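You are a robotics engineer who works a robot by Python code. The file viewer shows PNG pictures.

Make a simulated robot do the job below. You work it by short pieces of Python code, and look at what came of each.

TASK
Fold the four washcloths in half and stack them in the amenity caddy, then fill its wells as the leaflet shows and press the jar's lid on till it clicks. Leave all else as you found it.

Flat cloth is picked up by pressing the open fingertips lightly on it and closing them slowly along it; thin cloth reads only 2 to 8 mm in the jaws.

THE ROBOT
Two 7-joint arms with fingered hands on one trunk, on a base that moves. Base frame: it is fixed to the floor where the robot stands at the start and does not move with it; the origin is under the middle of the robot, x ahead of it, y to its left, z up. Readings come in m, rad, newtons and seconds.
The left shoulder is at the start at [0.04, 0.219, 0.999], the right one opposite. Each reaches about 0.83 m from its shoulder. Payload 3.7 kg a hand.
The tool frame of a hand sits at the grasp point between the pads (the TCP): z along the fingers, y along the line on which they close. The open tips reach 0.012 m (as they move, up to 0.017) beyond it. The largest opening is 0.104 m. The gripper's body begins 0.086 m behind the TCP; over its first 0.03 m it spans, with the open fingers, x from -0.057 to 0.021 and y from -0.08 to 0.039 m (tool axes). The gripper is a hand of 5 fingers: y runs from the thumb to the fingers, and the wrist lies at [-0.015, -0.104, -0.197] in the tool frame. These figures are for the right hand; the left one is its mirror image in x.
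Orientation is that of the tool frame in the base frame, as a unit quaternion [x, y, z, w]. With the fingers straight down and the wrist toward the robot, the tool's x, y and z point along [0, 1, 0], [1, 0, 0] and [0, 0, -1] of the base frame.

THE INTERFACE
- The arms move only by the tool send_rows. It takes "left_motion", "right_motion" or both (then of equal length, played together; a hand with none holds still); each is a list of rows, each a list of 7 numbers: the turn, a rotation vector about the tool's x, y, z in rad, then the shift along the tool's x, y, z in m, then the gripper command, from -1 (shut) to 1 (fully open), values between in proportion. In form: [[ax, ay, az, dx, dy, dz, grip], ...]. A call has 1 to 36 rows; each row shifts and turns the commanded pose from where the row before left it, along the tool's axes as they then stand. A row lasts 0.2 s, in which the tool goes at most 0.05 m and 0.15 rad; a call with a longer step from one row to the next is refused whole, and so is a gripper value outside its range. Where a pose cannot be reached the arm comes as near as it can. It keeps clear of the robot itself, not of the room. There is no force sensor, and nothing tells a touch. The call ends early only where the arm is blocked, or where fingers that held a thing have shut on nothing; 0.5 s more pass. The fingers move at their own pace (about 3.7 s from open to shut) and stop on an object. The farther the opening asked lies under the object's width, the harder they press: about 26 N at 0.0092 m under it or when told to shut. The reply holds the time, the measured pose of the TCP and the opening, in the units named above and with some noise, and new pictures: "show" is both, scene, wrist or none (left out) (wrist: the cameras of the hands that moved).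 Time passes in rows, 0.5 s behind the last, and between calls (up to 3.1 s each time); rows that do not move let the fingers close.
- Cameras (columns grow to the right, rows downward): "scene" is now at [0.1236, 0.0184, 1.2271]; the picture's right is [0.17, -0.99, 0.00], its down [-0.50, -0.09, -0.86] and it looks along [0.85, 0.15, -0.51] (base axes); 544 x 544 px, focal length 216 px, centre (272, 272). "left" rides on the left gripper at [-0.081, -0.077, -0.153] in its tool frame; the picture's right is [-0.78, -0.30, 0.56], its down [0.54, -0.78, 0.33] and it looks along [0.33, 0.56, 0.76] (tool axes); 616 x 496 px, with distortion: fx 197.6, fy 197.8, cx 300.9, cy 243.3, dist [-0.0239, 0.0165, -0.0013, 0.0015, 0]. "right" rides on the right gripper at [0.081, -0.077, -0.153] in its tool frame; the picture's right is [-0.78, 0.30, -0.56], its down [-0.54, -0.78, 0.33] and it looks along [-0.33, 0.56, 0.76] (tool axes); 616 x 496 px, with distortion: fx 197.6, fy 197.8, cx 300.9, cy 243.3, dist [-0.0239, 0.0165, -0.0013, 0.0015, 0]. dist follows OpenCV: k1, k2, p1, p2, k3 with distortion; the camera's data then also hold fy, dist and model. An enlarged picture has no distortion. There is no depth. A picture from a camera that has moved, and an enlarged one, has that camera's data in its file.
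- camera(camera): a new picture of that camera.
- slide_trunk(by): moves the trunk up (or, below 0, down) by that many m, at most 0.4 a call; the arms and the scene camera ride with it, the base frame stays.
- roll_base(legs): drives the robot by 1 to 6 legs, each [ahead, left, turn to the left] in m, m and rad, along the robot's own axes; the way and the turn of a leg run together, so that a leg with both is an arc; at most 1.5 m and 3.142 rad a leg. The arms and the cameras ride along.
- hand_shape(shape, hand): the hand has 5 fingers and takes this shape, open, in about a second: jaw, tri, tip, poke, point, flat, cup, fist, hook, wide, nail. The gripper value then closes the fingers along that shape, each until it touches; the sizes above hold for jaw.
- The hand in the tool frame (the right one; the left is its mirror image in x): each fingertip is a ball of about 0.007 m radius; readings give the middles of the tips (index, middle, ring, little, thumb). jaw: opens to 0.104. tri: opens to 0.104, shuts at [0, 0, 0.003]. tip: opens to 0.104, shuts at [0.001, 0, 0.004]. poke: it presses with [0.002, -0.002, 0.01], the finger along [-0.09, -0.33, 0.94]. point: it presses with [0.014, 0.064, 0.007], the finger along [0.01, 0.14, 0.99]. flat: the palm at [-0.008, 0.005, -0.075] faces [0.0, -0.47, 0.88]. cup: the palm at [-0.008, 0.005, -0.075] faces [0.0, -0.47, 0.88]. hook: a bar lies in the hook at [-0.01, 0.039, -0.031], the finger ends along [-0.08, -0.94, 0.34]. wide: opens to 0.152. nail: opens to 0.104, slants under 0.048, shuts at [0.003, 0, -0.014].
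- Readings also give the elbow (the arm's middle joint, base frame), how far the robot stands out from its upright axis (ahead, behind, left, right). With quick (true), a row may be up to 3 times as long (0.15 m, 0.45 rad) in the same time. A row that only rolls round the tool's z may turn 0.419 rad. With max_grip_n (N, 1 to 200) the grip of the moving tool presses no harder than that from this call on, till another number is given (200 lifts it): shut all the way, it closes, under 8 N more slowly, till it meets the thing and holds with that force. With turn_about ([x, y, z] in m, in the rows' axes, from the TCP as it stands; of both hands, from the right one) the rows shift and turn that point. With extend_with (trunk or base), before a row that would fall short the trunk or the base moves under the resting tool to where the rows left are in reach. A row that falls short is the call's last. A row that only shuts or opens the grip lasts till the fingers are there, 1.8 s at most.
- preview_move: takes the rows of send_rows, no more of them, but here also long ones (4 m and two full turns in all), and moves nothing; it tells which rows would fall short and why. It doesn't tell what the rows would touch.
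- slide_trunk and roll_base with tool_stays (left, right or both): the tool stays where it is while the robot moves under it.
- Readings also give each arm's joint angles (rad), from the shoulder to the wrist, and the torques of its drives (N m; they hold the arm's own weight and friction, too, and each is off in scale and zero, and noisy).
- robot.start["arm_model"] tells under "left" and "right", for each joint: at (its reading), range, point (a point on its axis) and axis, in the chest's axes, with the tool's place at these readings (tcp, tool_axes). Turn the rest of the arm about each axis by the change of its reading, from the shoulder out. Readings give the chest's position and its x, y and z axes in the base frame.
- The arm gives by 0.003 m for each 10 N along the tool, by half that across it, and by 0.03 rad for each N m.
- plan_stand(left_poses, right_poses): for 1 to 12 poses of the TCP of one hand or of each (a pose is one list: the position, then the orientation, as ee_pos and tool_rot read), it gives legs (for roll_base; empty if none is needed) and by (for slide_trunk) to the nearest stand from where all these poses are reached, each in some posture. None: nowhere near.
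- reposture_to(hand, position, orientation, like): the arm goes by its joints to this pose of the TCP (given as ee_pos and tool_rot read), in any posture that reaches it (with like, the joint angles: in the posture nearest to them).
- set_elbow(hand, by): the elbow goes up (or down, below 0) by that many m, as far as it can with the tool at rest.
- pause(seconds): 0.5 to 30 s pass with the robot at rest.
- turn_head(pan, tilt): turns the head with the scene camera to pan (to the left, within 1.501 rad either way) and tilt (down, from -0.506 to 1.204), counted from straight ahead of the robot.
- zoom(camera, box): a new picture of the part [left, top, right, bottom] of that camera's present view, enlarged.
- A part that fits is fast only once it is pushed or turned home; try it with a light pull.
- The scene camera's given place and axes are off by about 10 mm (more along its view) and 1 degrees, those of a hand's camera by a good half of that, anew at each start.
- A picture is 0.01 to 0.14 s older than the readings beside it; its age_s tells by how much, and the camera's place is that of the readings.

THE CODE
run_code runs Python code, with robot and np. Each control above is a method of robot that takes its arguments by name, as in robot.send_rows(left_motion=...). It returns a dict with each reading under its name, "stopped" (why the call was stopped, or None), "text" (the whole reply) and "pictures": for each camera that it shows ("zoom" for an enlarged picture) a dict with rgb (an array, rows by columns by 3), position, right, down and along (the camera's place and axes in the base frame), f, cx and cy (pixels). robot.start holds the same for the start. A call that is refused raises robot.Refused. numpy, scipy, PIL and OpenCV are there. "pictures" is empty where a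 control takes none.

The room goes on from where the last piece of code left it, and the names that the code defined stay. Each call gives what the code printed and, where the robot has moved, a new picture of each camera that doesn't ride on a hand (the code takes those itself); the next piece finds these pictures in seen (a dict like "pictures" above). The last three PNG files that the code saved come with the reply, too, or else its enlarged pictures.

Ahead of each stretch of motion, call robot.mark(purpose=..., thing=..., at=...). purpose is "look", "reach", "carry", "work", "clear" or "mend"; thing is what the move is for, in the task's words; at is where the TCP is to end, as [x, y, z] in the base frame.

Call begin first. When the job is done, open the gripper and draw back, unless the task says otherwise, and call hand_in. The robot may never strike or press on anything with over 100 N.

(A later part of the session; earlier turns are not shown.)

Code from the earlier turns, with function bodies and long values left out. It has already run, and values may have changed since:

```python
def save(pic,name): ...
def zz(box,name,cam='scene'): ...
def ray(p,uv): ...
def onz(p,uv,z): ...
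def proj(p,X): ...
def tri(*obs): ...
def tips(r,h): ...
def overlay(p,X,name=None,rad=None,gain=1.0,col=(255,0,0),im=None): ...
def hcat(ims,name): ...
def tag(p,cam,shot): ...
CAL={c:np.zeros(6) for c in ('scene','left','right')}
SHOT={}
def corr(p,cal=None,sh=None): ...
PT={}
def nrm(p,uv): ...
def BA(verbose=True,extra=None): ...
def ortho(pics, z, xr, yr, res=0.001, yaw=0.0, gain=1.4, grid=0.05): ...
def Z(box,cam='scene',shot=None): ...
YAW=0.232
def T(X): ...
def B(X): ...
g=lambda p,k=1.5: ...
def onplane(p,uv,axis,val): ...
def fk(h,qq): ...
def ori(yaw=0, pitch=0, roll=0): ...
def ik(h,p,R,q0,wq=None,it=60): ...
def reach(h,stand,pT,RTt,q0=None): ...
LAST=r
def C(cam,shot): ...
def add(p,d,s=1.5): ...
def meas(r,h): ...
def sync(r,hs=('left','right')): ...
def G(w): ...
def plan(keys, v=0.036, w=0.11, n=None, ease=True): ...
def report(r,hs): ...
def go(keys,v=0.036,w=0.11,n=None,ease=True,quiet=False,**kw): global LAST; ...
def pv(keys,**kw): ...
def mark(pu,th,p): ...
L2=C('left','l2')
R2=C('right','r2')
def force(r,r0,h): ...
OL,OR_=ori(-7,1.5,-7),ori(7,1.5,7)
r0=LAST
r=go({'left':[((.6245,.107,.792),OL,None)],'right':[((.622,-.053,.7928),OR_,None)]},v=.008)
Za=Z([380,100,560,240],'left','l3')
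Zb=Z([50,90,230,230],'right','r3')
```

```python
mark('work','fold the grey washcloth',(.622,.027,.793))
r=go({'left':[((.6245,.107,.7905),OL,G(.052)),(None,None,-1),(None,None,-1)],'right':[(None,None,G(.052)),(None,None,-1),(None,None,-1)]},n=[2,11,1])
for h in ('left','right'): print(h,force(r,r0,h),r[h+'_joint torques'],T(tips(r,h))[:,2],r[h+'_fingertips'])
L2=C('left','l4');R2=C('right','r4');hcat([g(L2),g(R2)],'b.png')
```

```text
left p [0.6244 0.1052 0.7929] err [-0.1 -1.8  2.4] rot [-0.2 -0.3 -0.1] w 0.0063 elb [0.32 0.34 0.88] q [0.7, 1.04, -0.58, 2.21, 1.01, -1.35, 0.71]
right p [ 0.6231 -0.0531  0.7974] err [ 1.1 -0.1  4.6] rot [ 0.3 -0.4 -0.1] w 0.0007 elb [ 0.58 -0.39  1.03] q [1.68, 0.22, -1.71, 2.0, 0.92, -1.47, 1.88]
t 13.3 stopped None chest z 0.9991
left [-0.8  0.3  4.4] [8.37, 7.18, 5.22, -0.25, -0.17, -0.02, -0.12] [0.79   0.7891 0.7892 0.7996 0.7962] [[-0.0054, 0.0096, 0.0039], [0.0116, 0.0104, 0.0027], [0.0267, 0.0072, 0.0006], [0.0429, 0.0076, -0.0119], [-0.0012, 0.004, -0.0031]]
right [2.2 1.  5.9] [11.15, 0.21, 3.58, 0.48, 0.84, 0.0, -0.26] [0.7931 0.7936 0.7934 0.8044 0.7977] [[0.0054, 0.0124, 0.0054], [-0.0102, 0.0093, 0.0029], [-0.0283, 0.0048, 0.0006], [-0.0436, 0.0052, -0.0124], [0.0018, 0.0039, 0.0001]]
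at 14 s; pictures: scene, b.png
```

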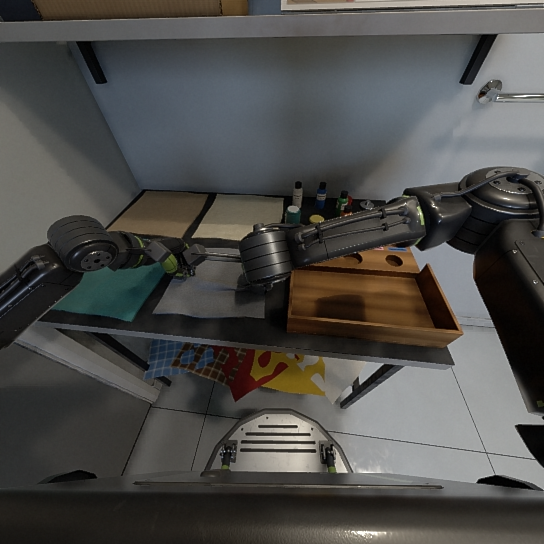

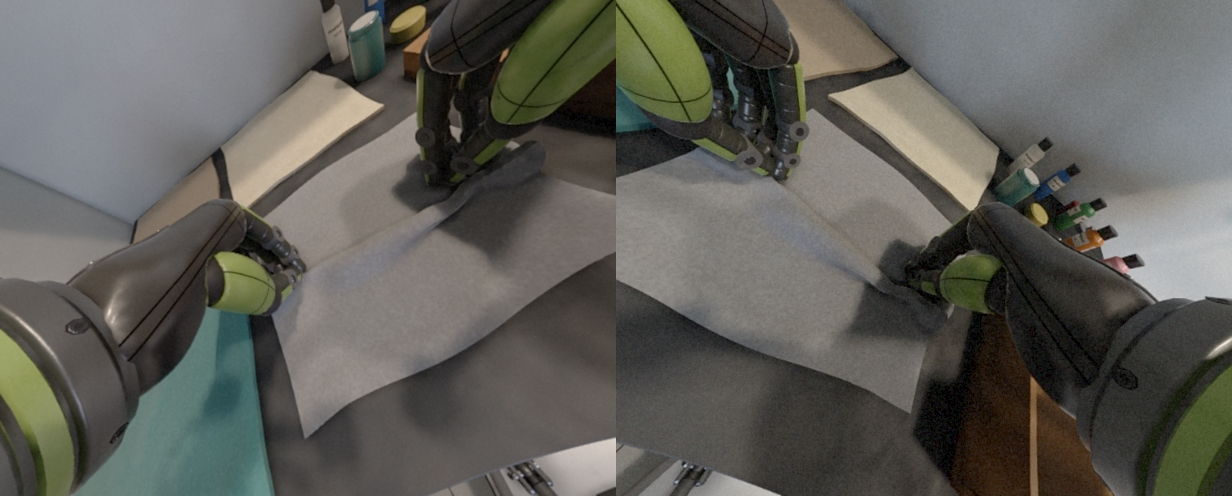

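```python
Za=Z([390,90,570,240],'left','l4');Zb=Z([60,90,240,240],'right','r4');hcat([g(Za,1.9),g(Zb,1.9)],'a.png')
Za=Z([220,200,360,340],'left','l4');Zb=Z([230,220,380,360],'right','r4');hcat([g(Za,1.9),g(Zb,1.9)],'b.png')
Zc=Z([140,210,300,350],shot='s1');g(Zc,1.7).save('c.png')
```

```text
at 14 s; pictures: a.png, b.png, c.png
```

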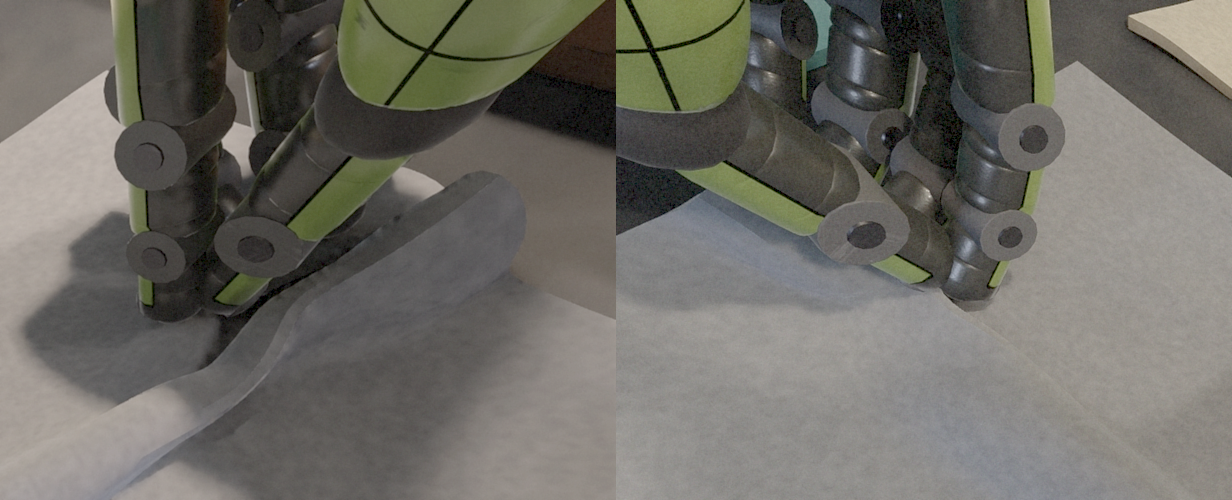

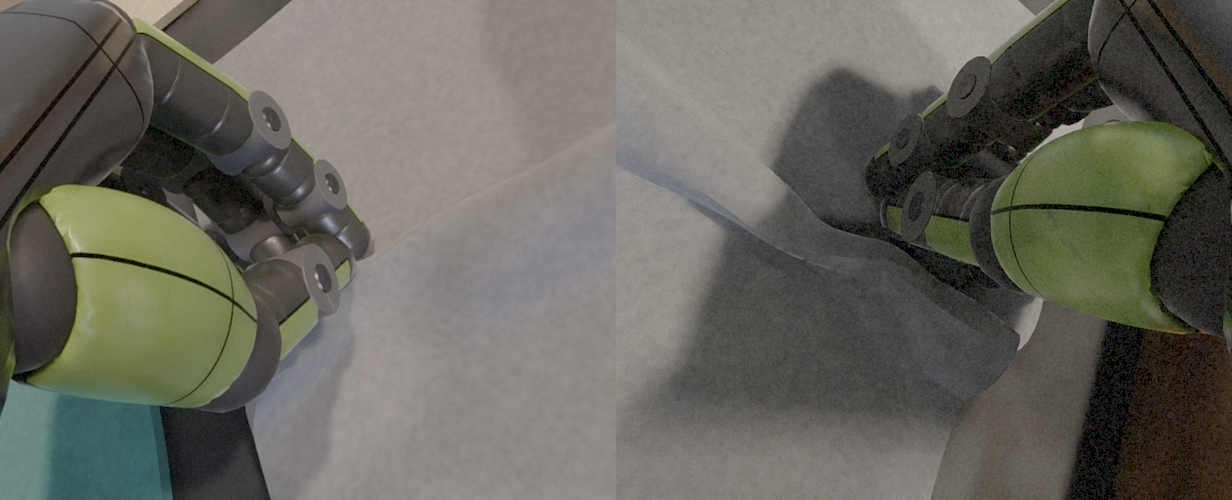

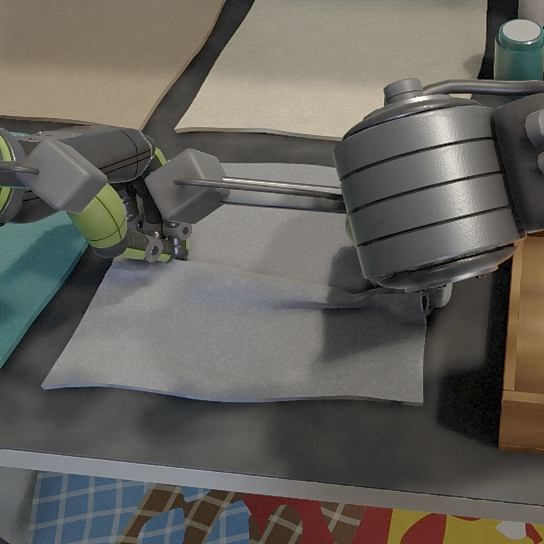

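```python
r=go({'left':[((.6245,.107,.818),None,None)],'right':[((.622,-.053,.82),None,None)]},v=.009)
for h in ('left','right'): print(h,r[h+'_fingertips'])
Za=Z([390,90,570,240],'left','l4');Zb=Z([60,90,240,240],'right','r4');hcat([g(Za,1.9),g(Zb,1.9)],'a.png')
L2=C('left','l4');R2=C('right','r4');hcat([g(L2),g(R2)],'b.png')
Zc=Z([140,210,300,350],shot='s1');g(Zc,1.7).save('c.png')
```

```text
left p [0.6237 0.1061 0.8188] err [-0.8 -0.9  0.8] rot [-0.1 -0.1 -0. ] w 0.0017 elb [0.33 0.34 0.89] q [0.77, 1.04, -0.56, 2.22, 1.07, -1.42, 0.71]
right p [ 0.6214 -0.0539  0.8207] err [-0.6 -0.9  0.7] rot [-0.2  0.1  0. ] w 0.0 elb [ 0.58 -0.39  1.04] q [1.72, 0.22, -1.66, 2.0, 1.0, -1.5, 1.85]
t 15.1 stopped stopped in row 4 (right hand): the held thing left the tool; the commanded pose is now the measured one chest z 0.999
clock: 15.1
left_ee_pos: [0.5826, 0.2467, 0.8188]
left_tool_rot: [0.667, 0.743, -0.031, 0.055]
left_width: 0.0017
left_shape: jaw
left_fingertips: [[-0.001, 0.0111, 0.0042], [0.0117, 0.0061, 0.0031], [0.0285, 0.0032, 0.0001], [0.0429, 0.0049, -0.0118], [0.0, 0.0045, -0.0013]]
left_joint angles: [0.77, 1.037, -0.562, 2.215, 1.066, -1.419, 0.71]
left_joint torques: [9.74, 5.92, 6.78, -0.35, -0.28, 0.73, -0.01]
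left_elbow: [0.24, 0.409, 0.889]
right_ee_pos: [0.6172, 0.0904, 0.8207]
right_tool_rot: [0.57, 0.82, 0.044, -0.042]
right_width: 0.0
right_shape: jaw
right_fingertips: [[0.0074, 0.0034, 0.0043], [-0.0123, 0.0074, 0.0041], [-0.0279, 0.0028, -0.0007], [-0.0418, 0.0029, -0.0113], [-0.0021, 0.003, 0.0007]]
right_joint angles: [1.717, 0.222, -1.662, 1.997, 0.995, -1.496, 1.847]
right_joint torques: [14.77, 1.08, 6.19, -0.78, -0.49, -0.2, -0.1]
right_elbow: [0.6561, -0.2471, 1.0428]
left joints allow a turn about the tool's z of: [3.665, -2.618]
right joints allow a turn about the tool's z of: [1.571, -4.189]
trunk travel left (down, up): [-0.236, 0.235]
robot x, y, heading: [0.2335, -0.1062, 0.328]
stands out: [0.5, 0.42, 0.57, 0.33]
chest position: [0.2371, -0.1048, 0.999]
chest axes: [[0.9454, 0.3258, -0.0013], [-0.3258, 0.9454, -0.0014], [0.0007, 0.0018, 1.0]]
head pan, tilt: [0.0, 0.85]
stopped in row 4 (right hand): the held thing left the tool; the commanded pose is now the measured one
Traceback (most recent call last):
  File "code23", line 2, in <module>
    r=go({'left':[((.6245,.107,.818),None,None)],'right':[((.622,-.053,.82),None,None)]},v=.009)
  File "code16", line 52, in go
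    report(r,keys);print(r['text']);raise RuntimeError('stopped: '+str(r['stopped']))
                                    ^^^^^^^^^^^^^^^^^^^^^^^^^^^^^^^^^^^^^^^^^^^^^^^^^
RuntimeError: stopped: stopped in row 4 (right hand): the held thing left the tool; the commanded pose is now the measured one
at 15 s; pictures: scene
```

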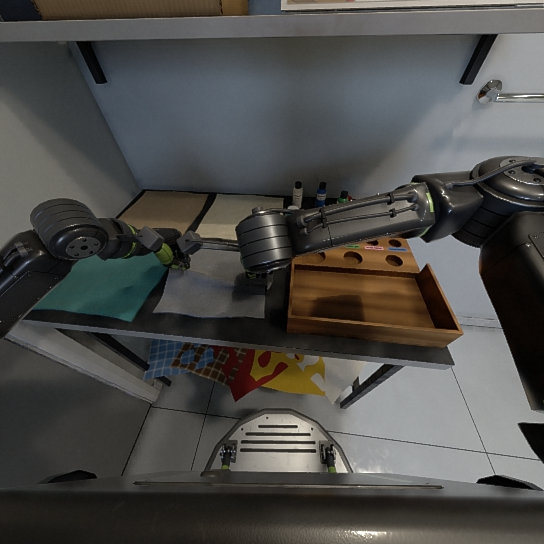

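```python
sync(LAST)
Za=Z([390,90,570,240],'left','l4');Zb=Z([60,90,240,240],'right','r4');hcat([g(Za,1.9),g(Zb,1.9)],'a.png')
L2=C('left','l4');R2=C('right','r4');hcat([g(L2),g(R2)],'b.png')
Zc=Z([140,210,300,350],shot='s1');g(Zc,1.7).save('c.png')
```

```text
at 15 s; pictures: a.png, b.png, c.png
```

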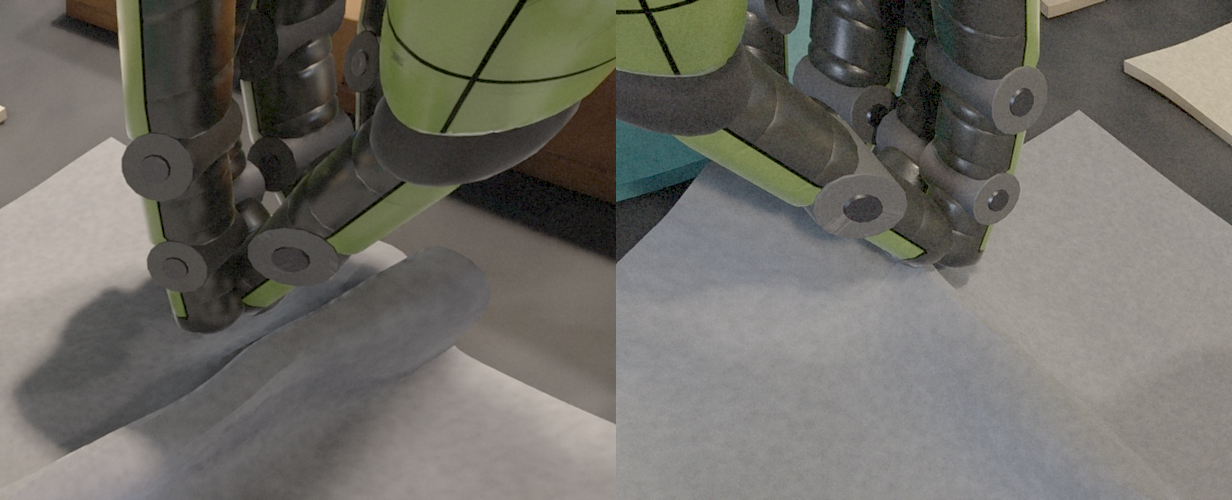

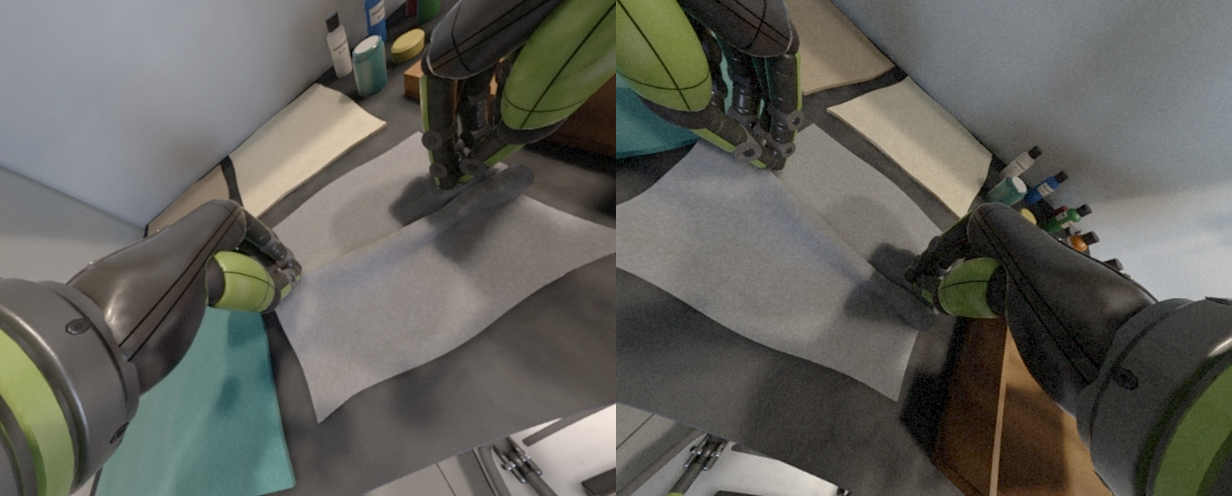

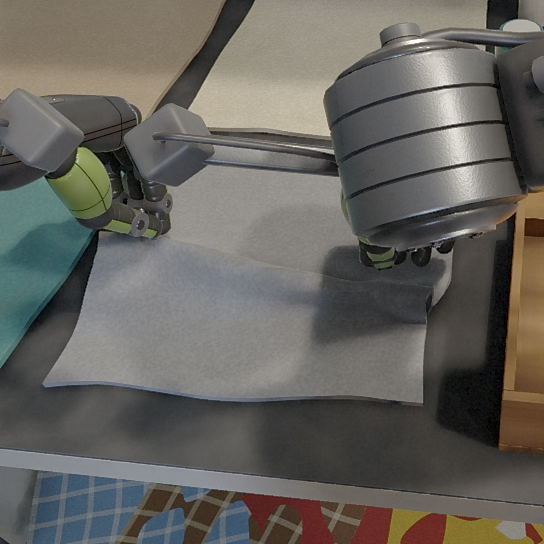

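```python
Zd=Z([230,230,370,350],'right','r4');g(Zd,2.0).save('d.png')
for uv in [(470,250),(400,262),(330,296),(250,345)]:
    print(uv,[T(onz(corr(Za),uv,z)) for z in (0.795,0.805,0.815)])
for uv in [(428,288),(380,284),(330,280)]:
    print(uv,[T(onz(corr(Zc),uv,z)) for z in (0.795,0.805,0.815)])
for uv in [(423,404),(43,386),(250,400)]: print(T(onz(corr(Zc),uv,0.788)))
print(T(onz(corr(L2),(418,131),0.788)),T(onz(corr(R2),(197,124),0.788)))
```

```text
(470, 250) [array([ 0.6049, -0.1074,  0.795 ]), array([ 0.6008, -0.0987,  0.805 ]), array([ 0.5968, -0.0899,  0.815 ])]
(400, 262) [array([ 0.6122, -0.0972,  0.795 ]), array([ 0.6078, -0.0891,  0.805 ]), array([ 0.6033, -0.0809,  0.815 ])]
(330, 296) [array([ 0.6149, -0.0812,  0.795 ]), array([ 0.6103, -0.0739,  0.805 ]), array([ 0.6056, -0.0666,  0.815 ])]
(250, 345) [array([ 0.6156, -0.0595,  0.795 ]), array([ 0.611 , -0.0534,  0.805 ]), array([ 0.6063, -0.0473,  0.815 ])]
(428, 288) [array([ 0.6166, -0.0865,  0.795 ]), array([ 0.6091, -0.0878,  0.805 ]), array([ 0.6015, -0.0891,  0.815 ])]
(380, 284) [array([ 0.6167, -0.0532,  0.795 ]), array([ 0.6092, -0.0553,  0.805 ]), array([ 0.6016, -0.0574,  0.815 ])]
(330, 280) [array([ 0.6167, -0.0181,  0.795 ]), array([ 0.6091, -0.0211,  0.805 ]), array([ 0.6016, -0.0242,  0.815 ])]
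[ 0.5325 -0.094   0.788 ]
[0.5202 0.1466 0.788 ]
[0.5241 0.0132 0.788 ]
[ 0.716  -0.0999  0.788 ] [0.7348 0.1428 0.788 ]
at 15 s; pictures: d.png
```

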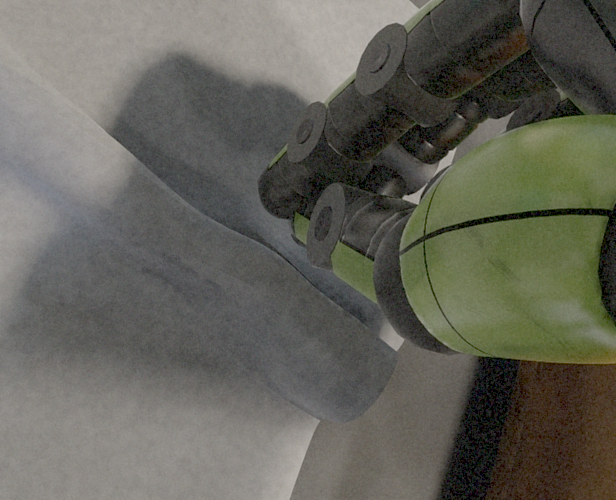

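```python
mark('mend','grey washcloth',(.615,-.053,.795))
r=go({'right':[((.615,-.053,.828),OR_,G(.042)),(None,None,None),((.615,-.053,.7945),None,None)]},n=[2,6,3])
Za=Z([390,90,570,240],'left','l4');a=g(Za,1.9)
r=go({'right':[(None,None,G(.014)),(None,None,None)]},n=[6,1])
print(r['right_fingertips'])
Za=Z([390,90,570,240],'left','l4');hcat([a,g(Za,1.9)],'a.png')
Zd=Z([230,230,370,350],'right','r4');g(Zd,2.0).save('d.png')
```

```text
right p [ 0.615  -0.0525  0.7965] err [0.  0.5 2. ] rot [-0.1 -0.2 -0.1] w 0.0422 elb [ 0.58 -0.39  1.03] q [1.67, 0.21, -1.7, 2.01, 0.93, -1.5, 1.89]
t 17.7 stopped None chest z 0.9991
right p [ 0.6158 -0.0522  0.7963] err [0.8 0.8 1.8] rot [-0.1 -0.3 -0. ] w 0.0135 elb [ 0.58 -0.39  1.03] q [1.67, 0.21, -1.7, 2.01, 0.92, -1.5, 1.89]
t 19.8 stopped None chest z 0.999
[[0.006, 0.0124, 0.0037], [-0.0114, 0.0133, 0.0025], [-0.0275, 0.0114, 0.001], [-0.0424, 0.011, -0.0117], [0.0024, -0.0069, 0.0]]
at 20 s; pictures: scene, a.png, d.png
```

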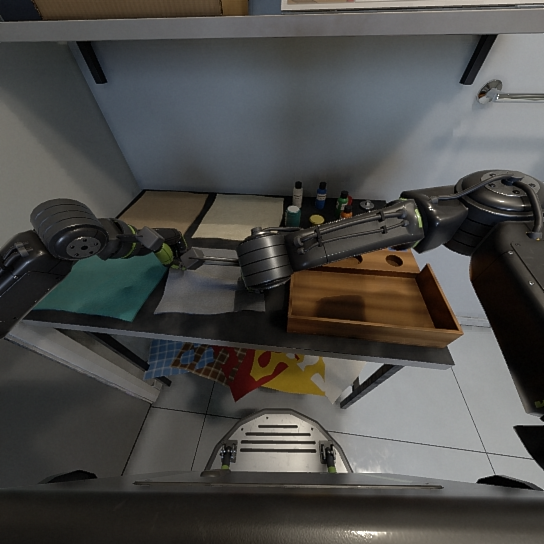

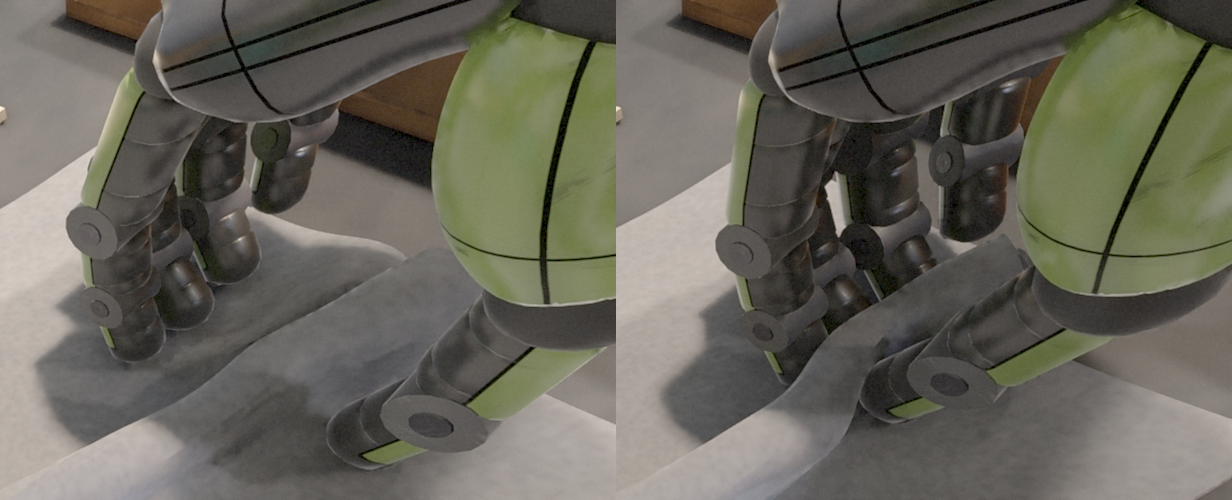

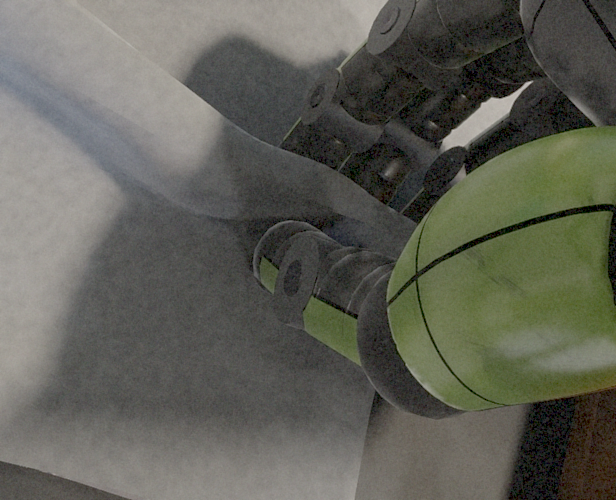

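```python
r=go({'right':[(None,None,-1)]},n=[1],max_grip_n=7)
print(r['right_fingertips'],r['left_fingertips'],r['left_width'])
Za=Z([390,90,570,240],'left','l4');Zb=Z([60,90,240,240],'right','r4');hcat([g(Za,1.9),g(Zb,1.9)],'a.png')
```

```text
right p [ 0.6154 -0.0526  0.7964] err [0.4 0.4 1.9] rot [-0.1 -0.2 -0. ] w 0.0102 elb [ 0.58 -0.39  1.03] q [1.67, 0.21, -1.7, 2.01, 0.92, -1.5, 1.89]
t 20.9 stopped None chest z 0.999
[[0.0057, 0.0095, 0.0028], [-0.0112, 0.0113, 0.0031], [-0.0276, 0.007, -0.0002], [-0.0426, 0.0076, -0.0123], [0.0014, -0.0094, 0.0024]] [[-0.001, 0.0111, 0.0042], [0.0117, 0.0061, 0.0031], [0.0285, 0.0032, 0.0001], [0.0429, 0.0049, -0.0118], [0.0, 0.0045, -0.0013]] 0.0017
at 21 s; pictures: scene, a.png
```

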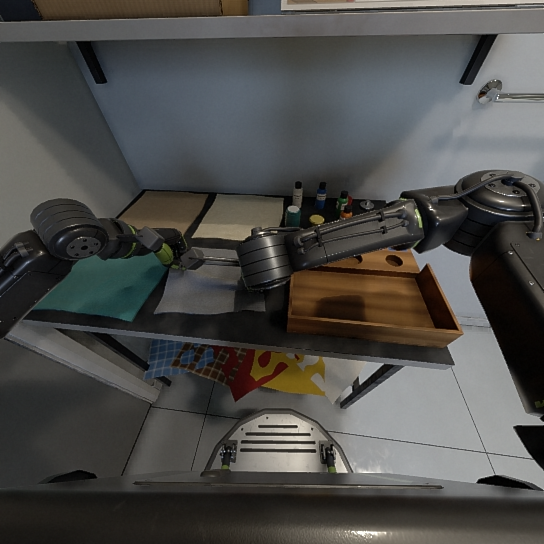

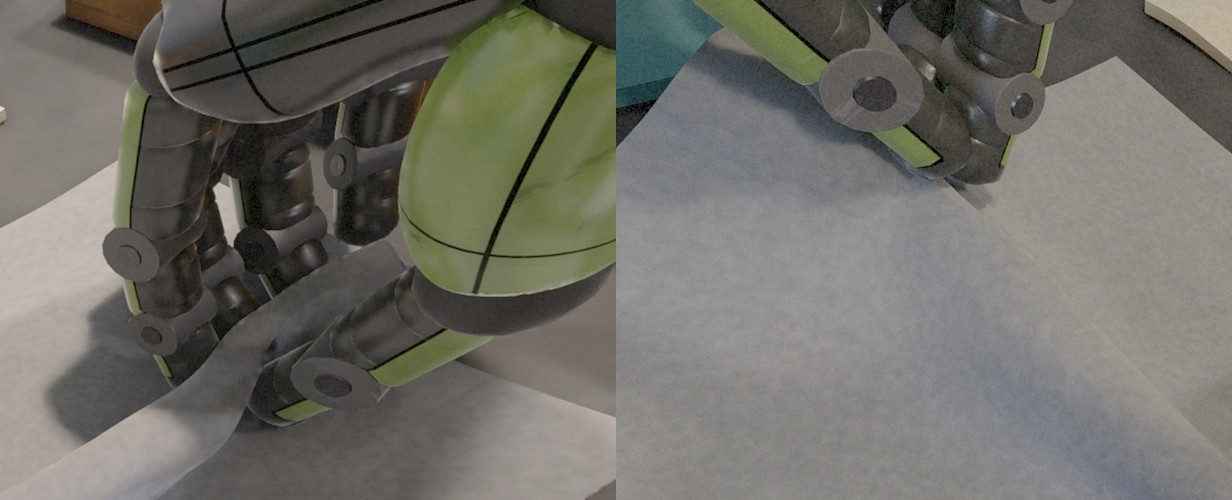

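```python
for uv in [(319,185),(400,270),(105,28)]: print([T(onz(corr(Zb),uv,z)) for z in (0.80,0.81)])
mark('mend','grey washcloth',(.625,.107,.792))
r=go({'left':[((.625,.107,.826),OL,G(.042)),(None,None,None)]},n=[2,6],max_grip_n=7)
Zb=Z([60,90,240,240],'right','r4');Za=Z([220,200,360,340],'left','l4');hcat([g(Za,1.9),g(Zb,1.9)],'a.png')
```

```text
[array([0.6392, 0.1155, 0.8   ]), array([0.6321, 0.1079, 0.81  ])]
[array([0.6326, 0.0876, 0.8   ]), array([0.626 , 0.0819, 0.81  ])]
[array([0.6395, 0.1704, 0.8   ]), array([0.6324, 0.1591, 0.81  ])]
left p [0.6248 0.107  0.8259] err [-0.2  0.  -0.1] rot [-0.1 -0.1 -0.1] w 0.0419 elb [0.33 0.34 0.89] q [0.79, 1.03, -0.56, 2.21, 1.08, -1.44, 0.7]
t 22.7 stopped None chest z 0.999
at 23 s; pictures: scene, a.png
```

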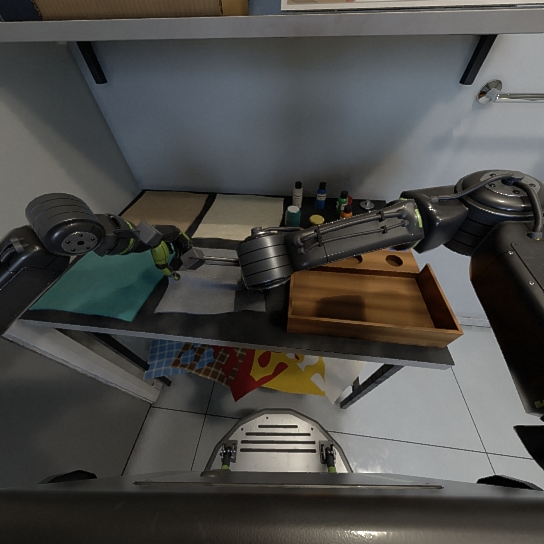

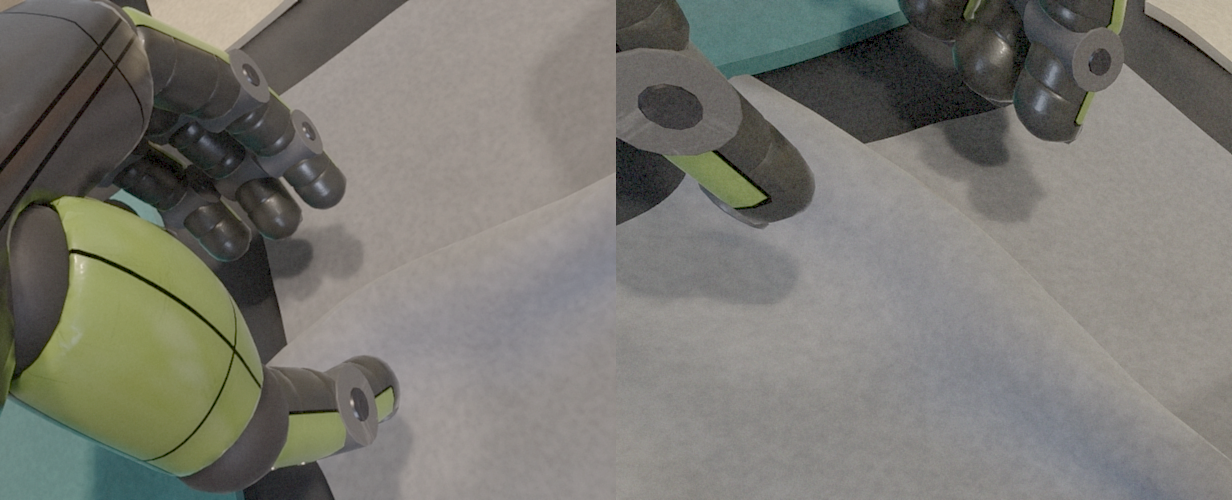

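```python
r=go({'left':[((.628,.107,.7915),None,None),(None,None,G(.014)),(None,None,-1)]},n=[4,6,1],max_grip_n=7)
print(r['left_fingertips'])
Zb=Z([60,90,240,240],'right','r4');Za=Z([220,200,360,340],'left','l4');hcat([g(Za,1.9),g(Zb,1.9)],'a.png')
```

```text
left p [0.6281 0.1066 0.7924] err [ 0.1 -0.4  0.9] rot [-0.1 -0.2 -0.1] w 0.0231 elb [0.32 0.34 0.88] q [0.7, 1.03, -0.58, 2.2, 1.01, -1.35, 0.7]
t 25.9 stopped None chest z 0.999
[[-0.0059, 0.0162, 0.0027], [0.0107, 0.0191, 0.003], [0.0273, 0.0155, -0.0003], [0.0421, 0.0171, -0.0118], [-0.0013, -0.0113, 0.0014]]
at 26 s; pictures: scene, a.png
```

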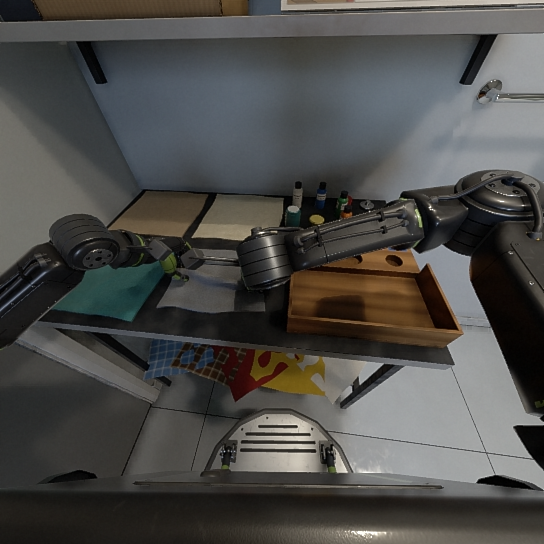

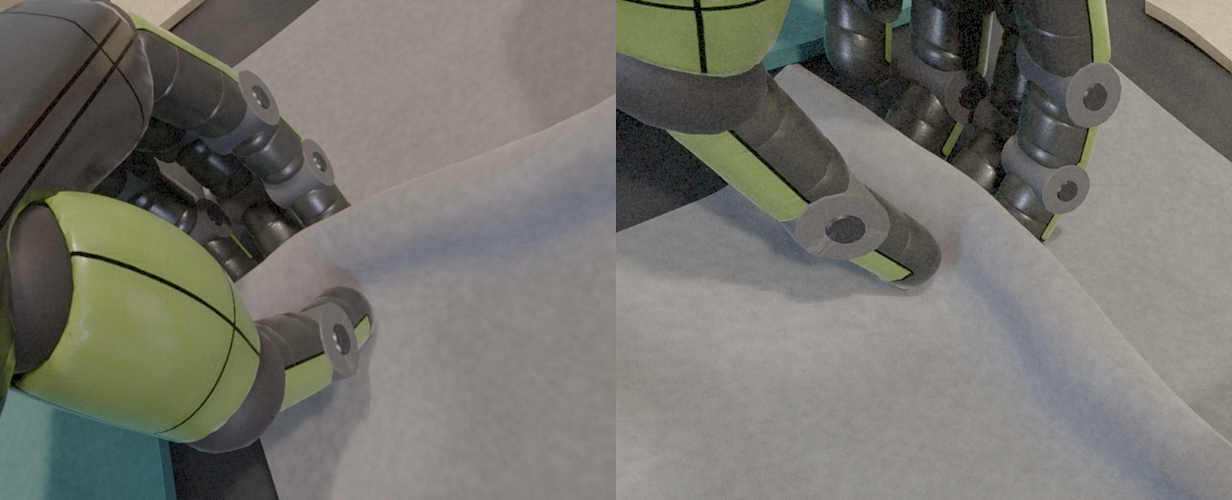

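```python
r=go({'left':[((.628,.107,.793),None,None),(None,None,-1)]},n=[2,4],max_grip_n=10)
print(r['left_fingertips'],r['right_width'])
Zb=Z([60,90,240,240],'right','r4');Za=Z([220,200,360,340],'left','l4');hcat([g(Za,1.9),g(Zb,1.9)],'a.png')
```

```text
left p [0.6281 0.1069 0.7938] err [ 0.1 -0.1  0.8] rot [-0.1 -0.1 -0.1] w 0.0109 elb [0.32 0.34 0.88] q [0.71, 1.03, -0.58, 2.2, 1.01, -1.35, 0.7]
t 27.4 stopped None chest z 0.999
[[-0.006, 0.0115, 0.0038], [0.0109, 0.0105, 0.0024], [0.0273, 0.0094, 0.0005], [0.0428, 0.0103, -0.0114], [-0.0012, -0.0062, 0.0013]] 0.0073
at 28 s; pictures: scene, a.png
```

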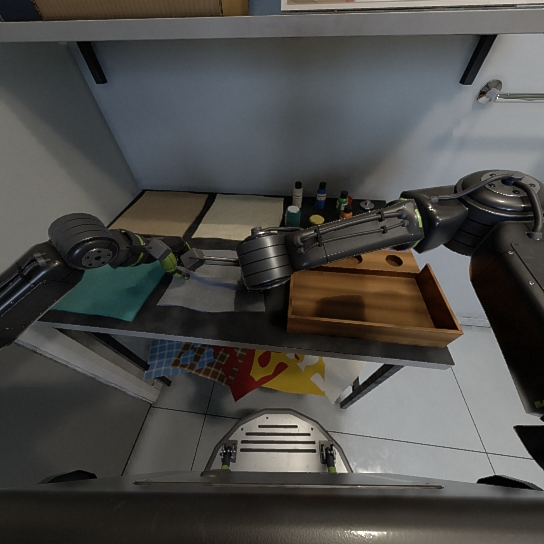

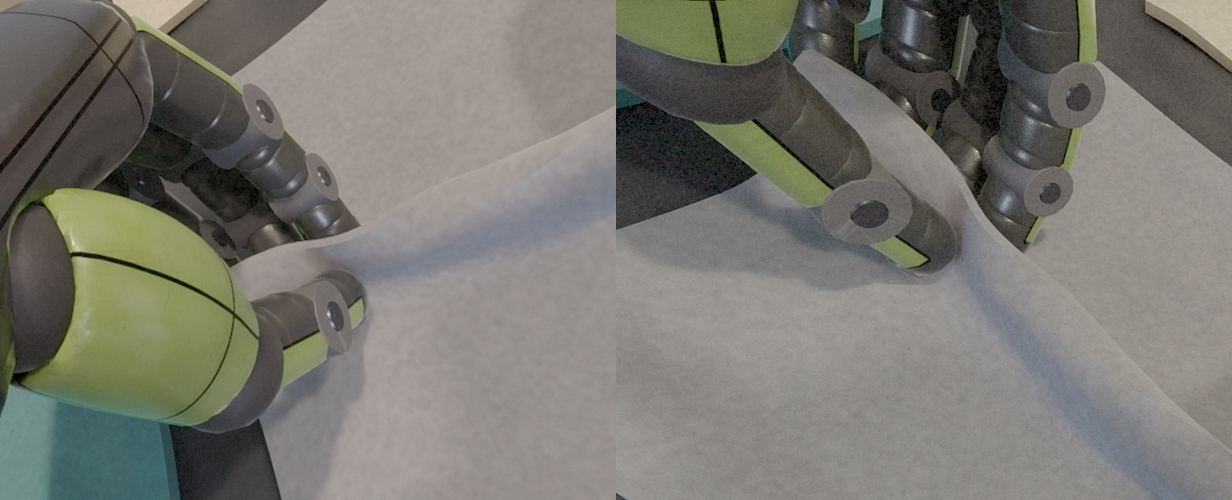

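```python
mark('work','fold the grey washcloth',(.61,.027,.965))
r=go({'left':[((.624,.107,.86),None,None),((.61,.107,.965),None,None)],'right':[((.618,-.053,.863),None,None),((.61,-.053,.968),None,None)]},v=[.014,.022])
L2=C('left','l5');R2=C('right','r5');hcat([g(L2),g(R2)],'b.png')
Zc=Z([100,170,320,390],shot='s1');g(Zc,1.7).save('c.png')
```

```text
left p [0.6098 0.1071 0.965 ] err [-0.2  0.1  0. ] rot [-0.2 -0.1  0.1] w 0.0106 elb [0.38 0.34 0.96] q [1.27, 0.96, -0.56, 2.11, 1.37, -1.76, 0.76]
right p [ 0.609  -0.053   0.9674] err [-1.  -0.  -0.6] rot [-0.3  0.2 -0.1] w 0.0066 elb [ 0.56 -0.39  1.12] q [1.96, 0.22, -1.4, 1.88, 1.33, -1.64, 1.68]
t 30.0 stopped None chest z 0.9974
at 32 s; pictures: scene, b.png, c.png
```

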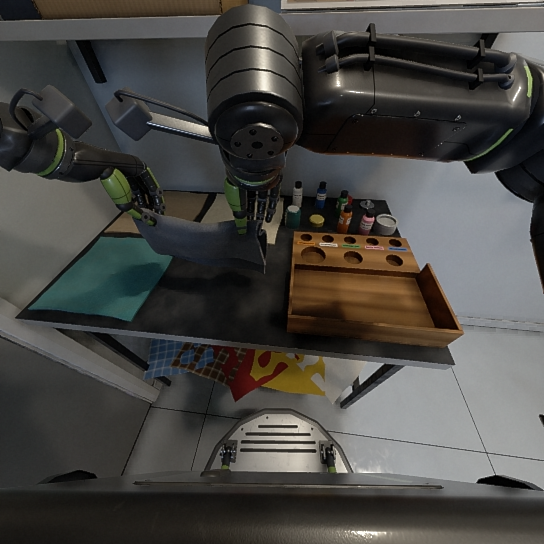

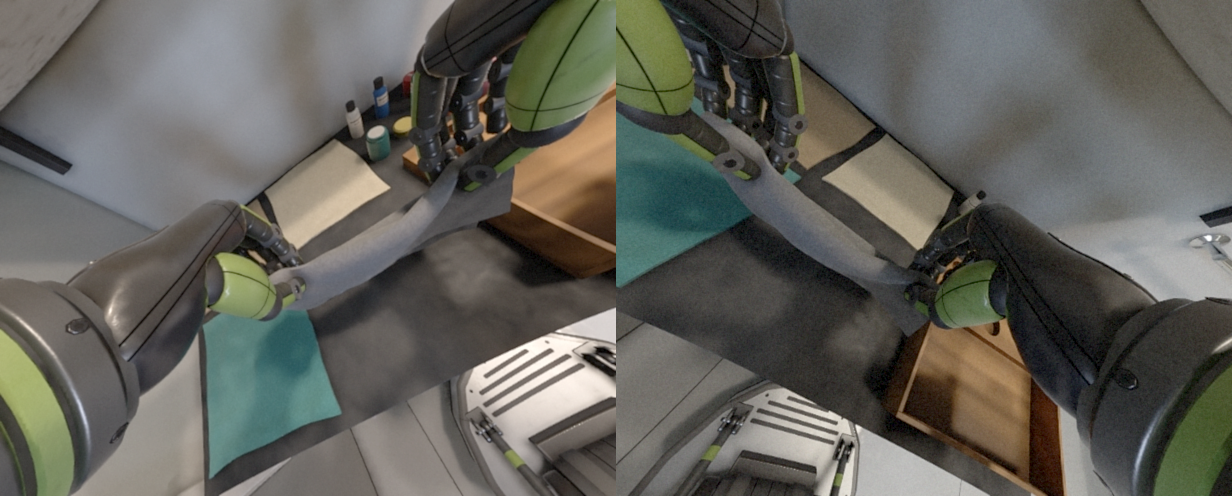

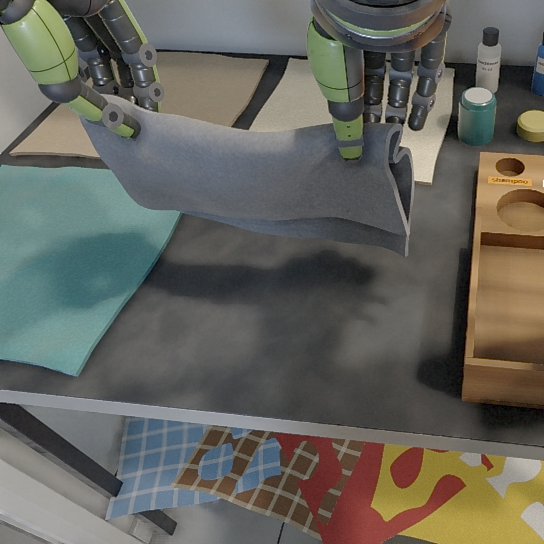

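```python
Zc=Z([205,205,295,295],shot='s1');Za=Z([390,130,540,270],'left','l5');Zb=Z([220,230,350,350],'right','r5')
hcat([g(Zc,2),g(Za,2)],'a.png');g(Zb,2).save('b.png')
Zd=Z([115,185,215,285],shot='s1');g(Zd,2).save('c.png')
```

```text
at 33 s; pictures: a.png, b.png, c.png
```

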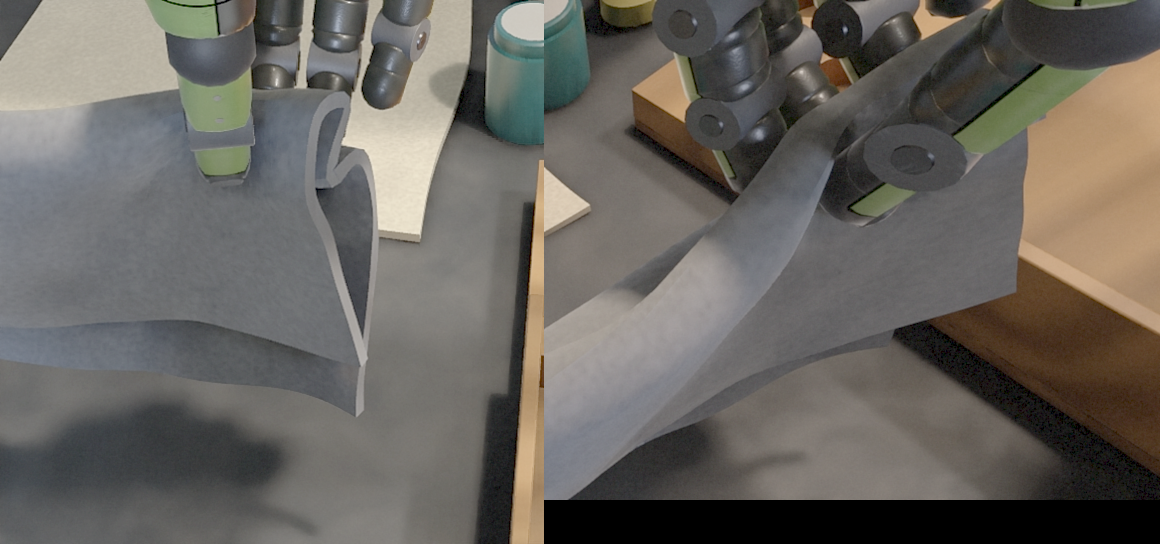

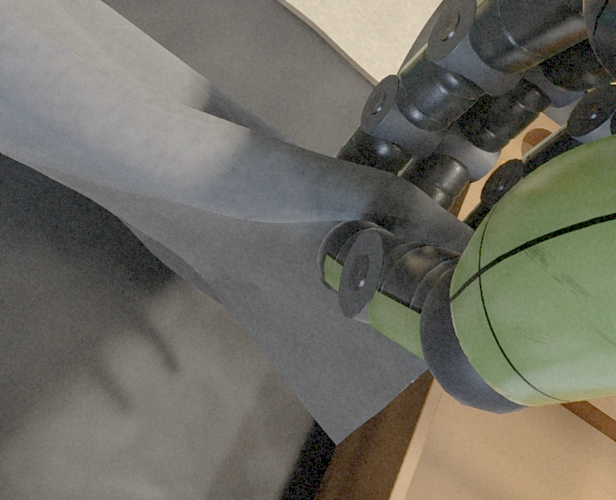

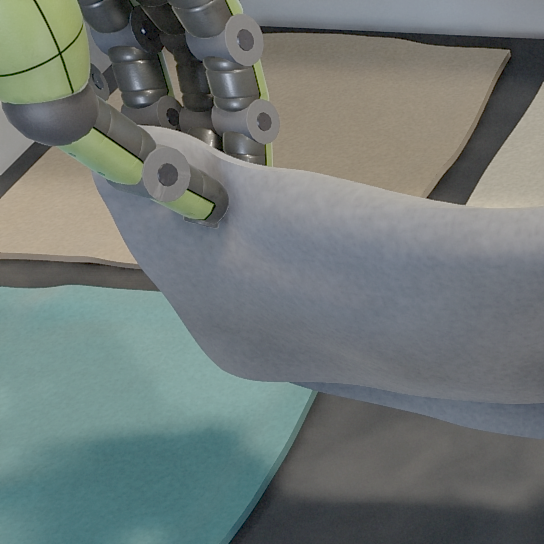

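```python
def TT(*o): 
    X,e=tri(*[(corr(p),uv) for p,uv in o]);return T(X),e
print('near corner',TT((Zc,(362,361)),(Za,(473,291)),(Zb,(337,445))))
print('far corner',TT((Zc,(358,414)),(Za,(348,345))))
print('apex',onplane(Zc,(338,95),1,-0.095),onplane(Zc,(320,185),1,-0.095),onplane(Zc,(358,152),1,-0.095))
print('left corner',[onplane(Zd,(225,370),1,v) for v in (0.14,0.15)])
print(onplane(Zd,(430,400),0,0.605),onplane(Zd,(430,420),0,0.61))
```

```text
near corner (array([ 0.5786, -0.0927,  0.9033]), [0.0008, 0.0013, 0.0006])
far corner (array([ 0.5967, -0.0872,  0.8568]), [0.0007, 0.0007])
apex [ 0.5556 -0.095   1.0173] [ 0.5278 -0.095   1.0144] [ 0.5791 -0.095   0.9828]
left corner [array([0.6101, 0.14  , 0.8812]), array([0.6207, 0.15  , 0.87  ])]
[0.605  0.0576 0.8783] [0.61   0.0644 0.8614]
at 33 s; pictures: none, as the robot has not moved
```

```python
mark('mend','grey washcloth',(.67,.027,.806))
def both(pts,vl,vr,dz=0.003,grips=None):
    return {'left':[((u,vl,z),None,None) for u,z in pts],'right':[((u,vr,z+dz),None,None) for u,z in pts]}
r=go(both([(.56,.905),(.585,.868),(.63,.83),(.67,.806)],.107,-.053),v=[.022,.014,.014,.014])
L2=C('left','l6');R2=C('right','r6');hcat([g(L2),g(R2)],'b.png')
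Zc=Z([130,190,300,360],shot='s1');g(Zc,1.7).save('c.png')
```

```text
left p [0.6694 0.1068 0.8065] err [-0.6 -0.2  0.5] rot [-0.1 -0.1 -0.1] w 0.0106 elb [0.36 0.33 0.89] q [0.87, 0.96, -0.68, 2.04, 1.03, -1.37, 0.64]
right p [ 0.6699 -0.0534  0.8087] err [-0.1 -0.4 -0.3] rot [-0.2  0.1 -0.1] w 0.0066 elb [ 0.58 -0.4   1.04] q [1.7, 0.24, -1.7, 1.85, 0.98, -1.38, 1.73]
t 36.9 stopped None chest z 0.9986
at 37 s; pictures: scene, b.png, c.png
```

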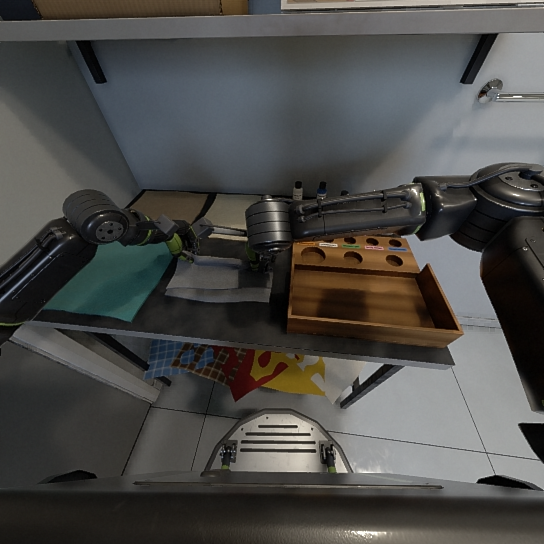

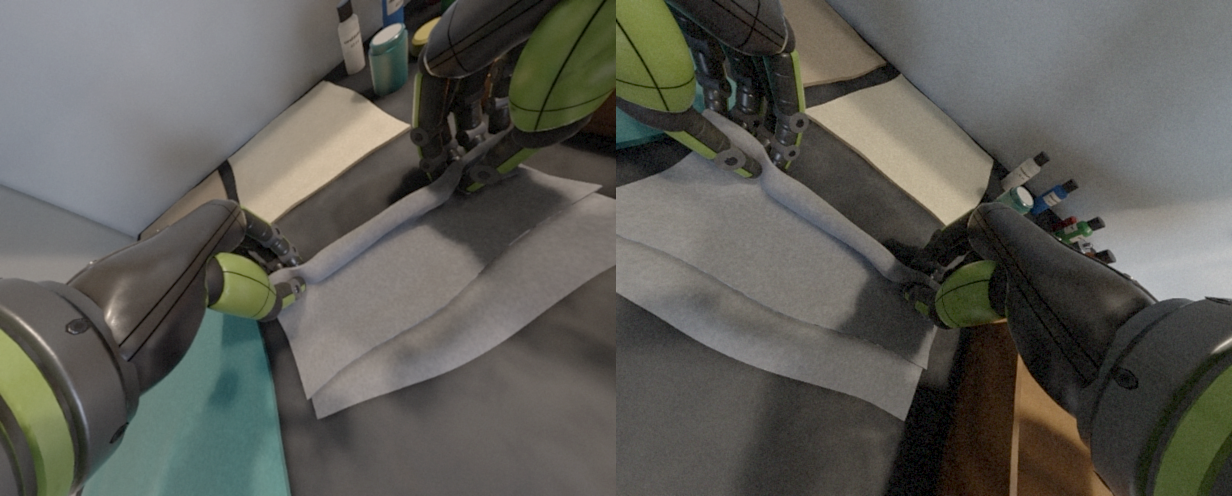

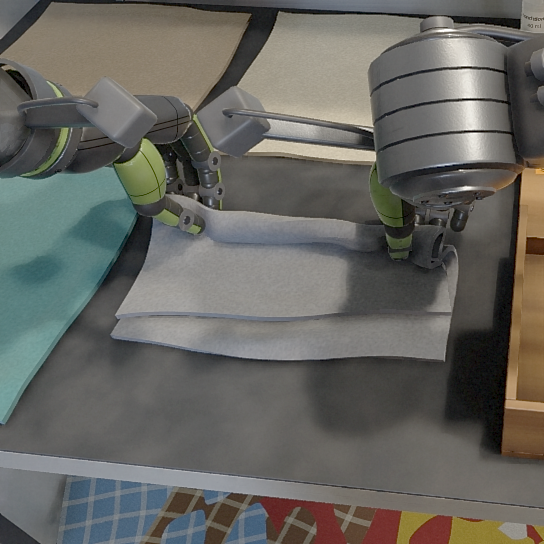

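```python
ortho([Zc],0.79,(0.5,0.75),(-0.15,0.22),res=0.0005,yaw=YAW,grid=0.02).save('o.png')
Ze=Z([235,235,295,295],shot='s1');g(Ze,2.0).save('c.png')
```

```text
at 37 s; pictures: o.png, c.png
```

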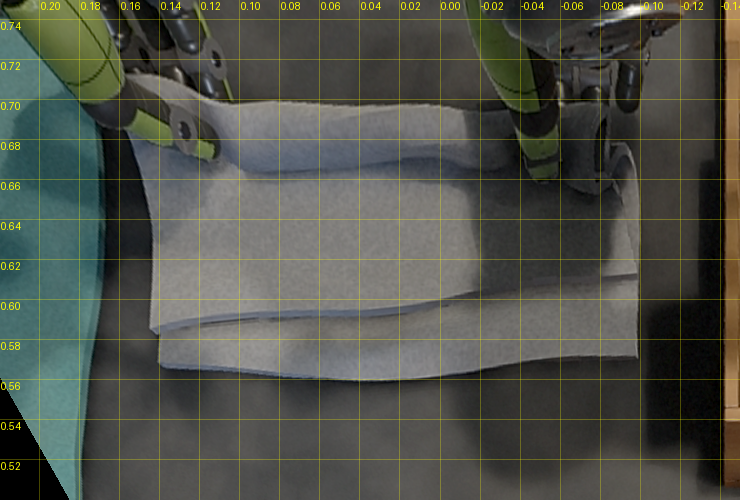

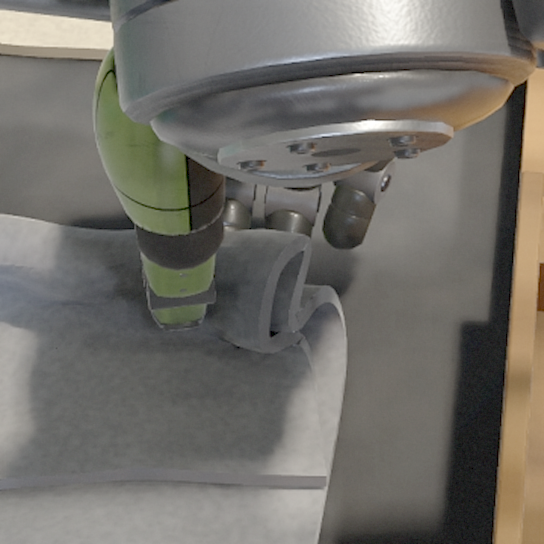

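```python
r0=LAST
r=go({'right':[((.67,-.053,.7985),None,None)]},n=[2]);print(force(r,r0,'right'))
r=go({'right':[(None,None,G(.012)),(None,None,G(.075)),(None,None,None)]},n=[1,12,1]);print(force(r,r0,'right'),r['right_fingertips'])
L2=C('left','l6');R2=C('right','r6');hcat([g(L2),g(R2)],'b.png')
Zc=Z([130,190,300,360],shot='s1');g(Zc,1.7).save('c.png')
ortho([Zc],0.79,(0.5,0.75),(-0.15,0.22),res=0.0005,yaw=YAW,grid=0.02).save('o.png')
```

```text
right p [ 0.67   -0.053   0.7996] err [-0.   0.   1.1] rot [-0.2 -0.1 -0.1] w 0.0069 elb [ 0.58 -0.4   1.03] q [1.68, 0.24, -1.71, 1.85, 0.95, -1.38, 1.74]
t 37.6 stopped None chest z 0.9986
[ 0.1 -2.1  3.5]
right p [ 0.6689 -0.0527  0.7989] err [-1.1  0.3  0.4] rot [-0.3  0.2 -0.1] w 0.0775 elb [ 0.58 -0.4   1.03] q [1.68, 0.24, -1.71, 1.85, 0.96, -1.38, 1.74]
t 41.5 stopped None chest z 0.9986
[-0.4 -1.8  3. ] [[0.0052, 0.045, 0.0043], [-0.0108, 0.0447, 0.0041], [-0.0265, 0.0454, -0.0002], [-0.0428, 0.0466, -0.014], [0.0, -0.0501, 0.0028]]
at 41 s; pictures: scene, b.png, c.png, o.png
```

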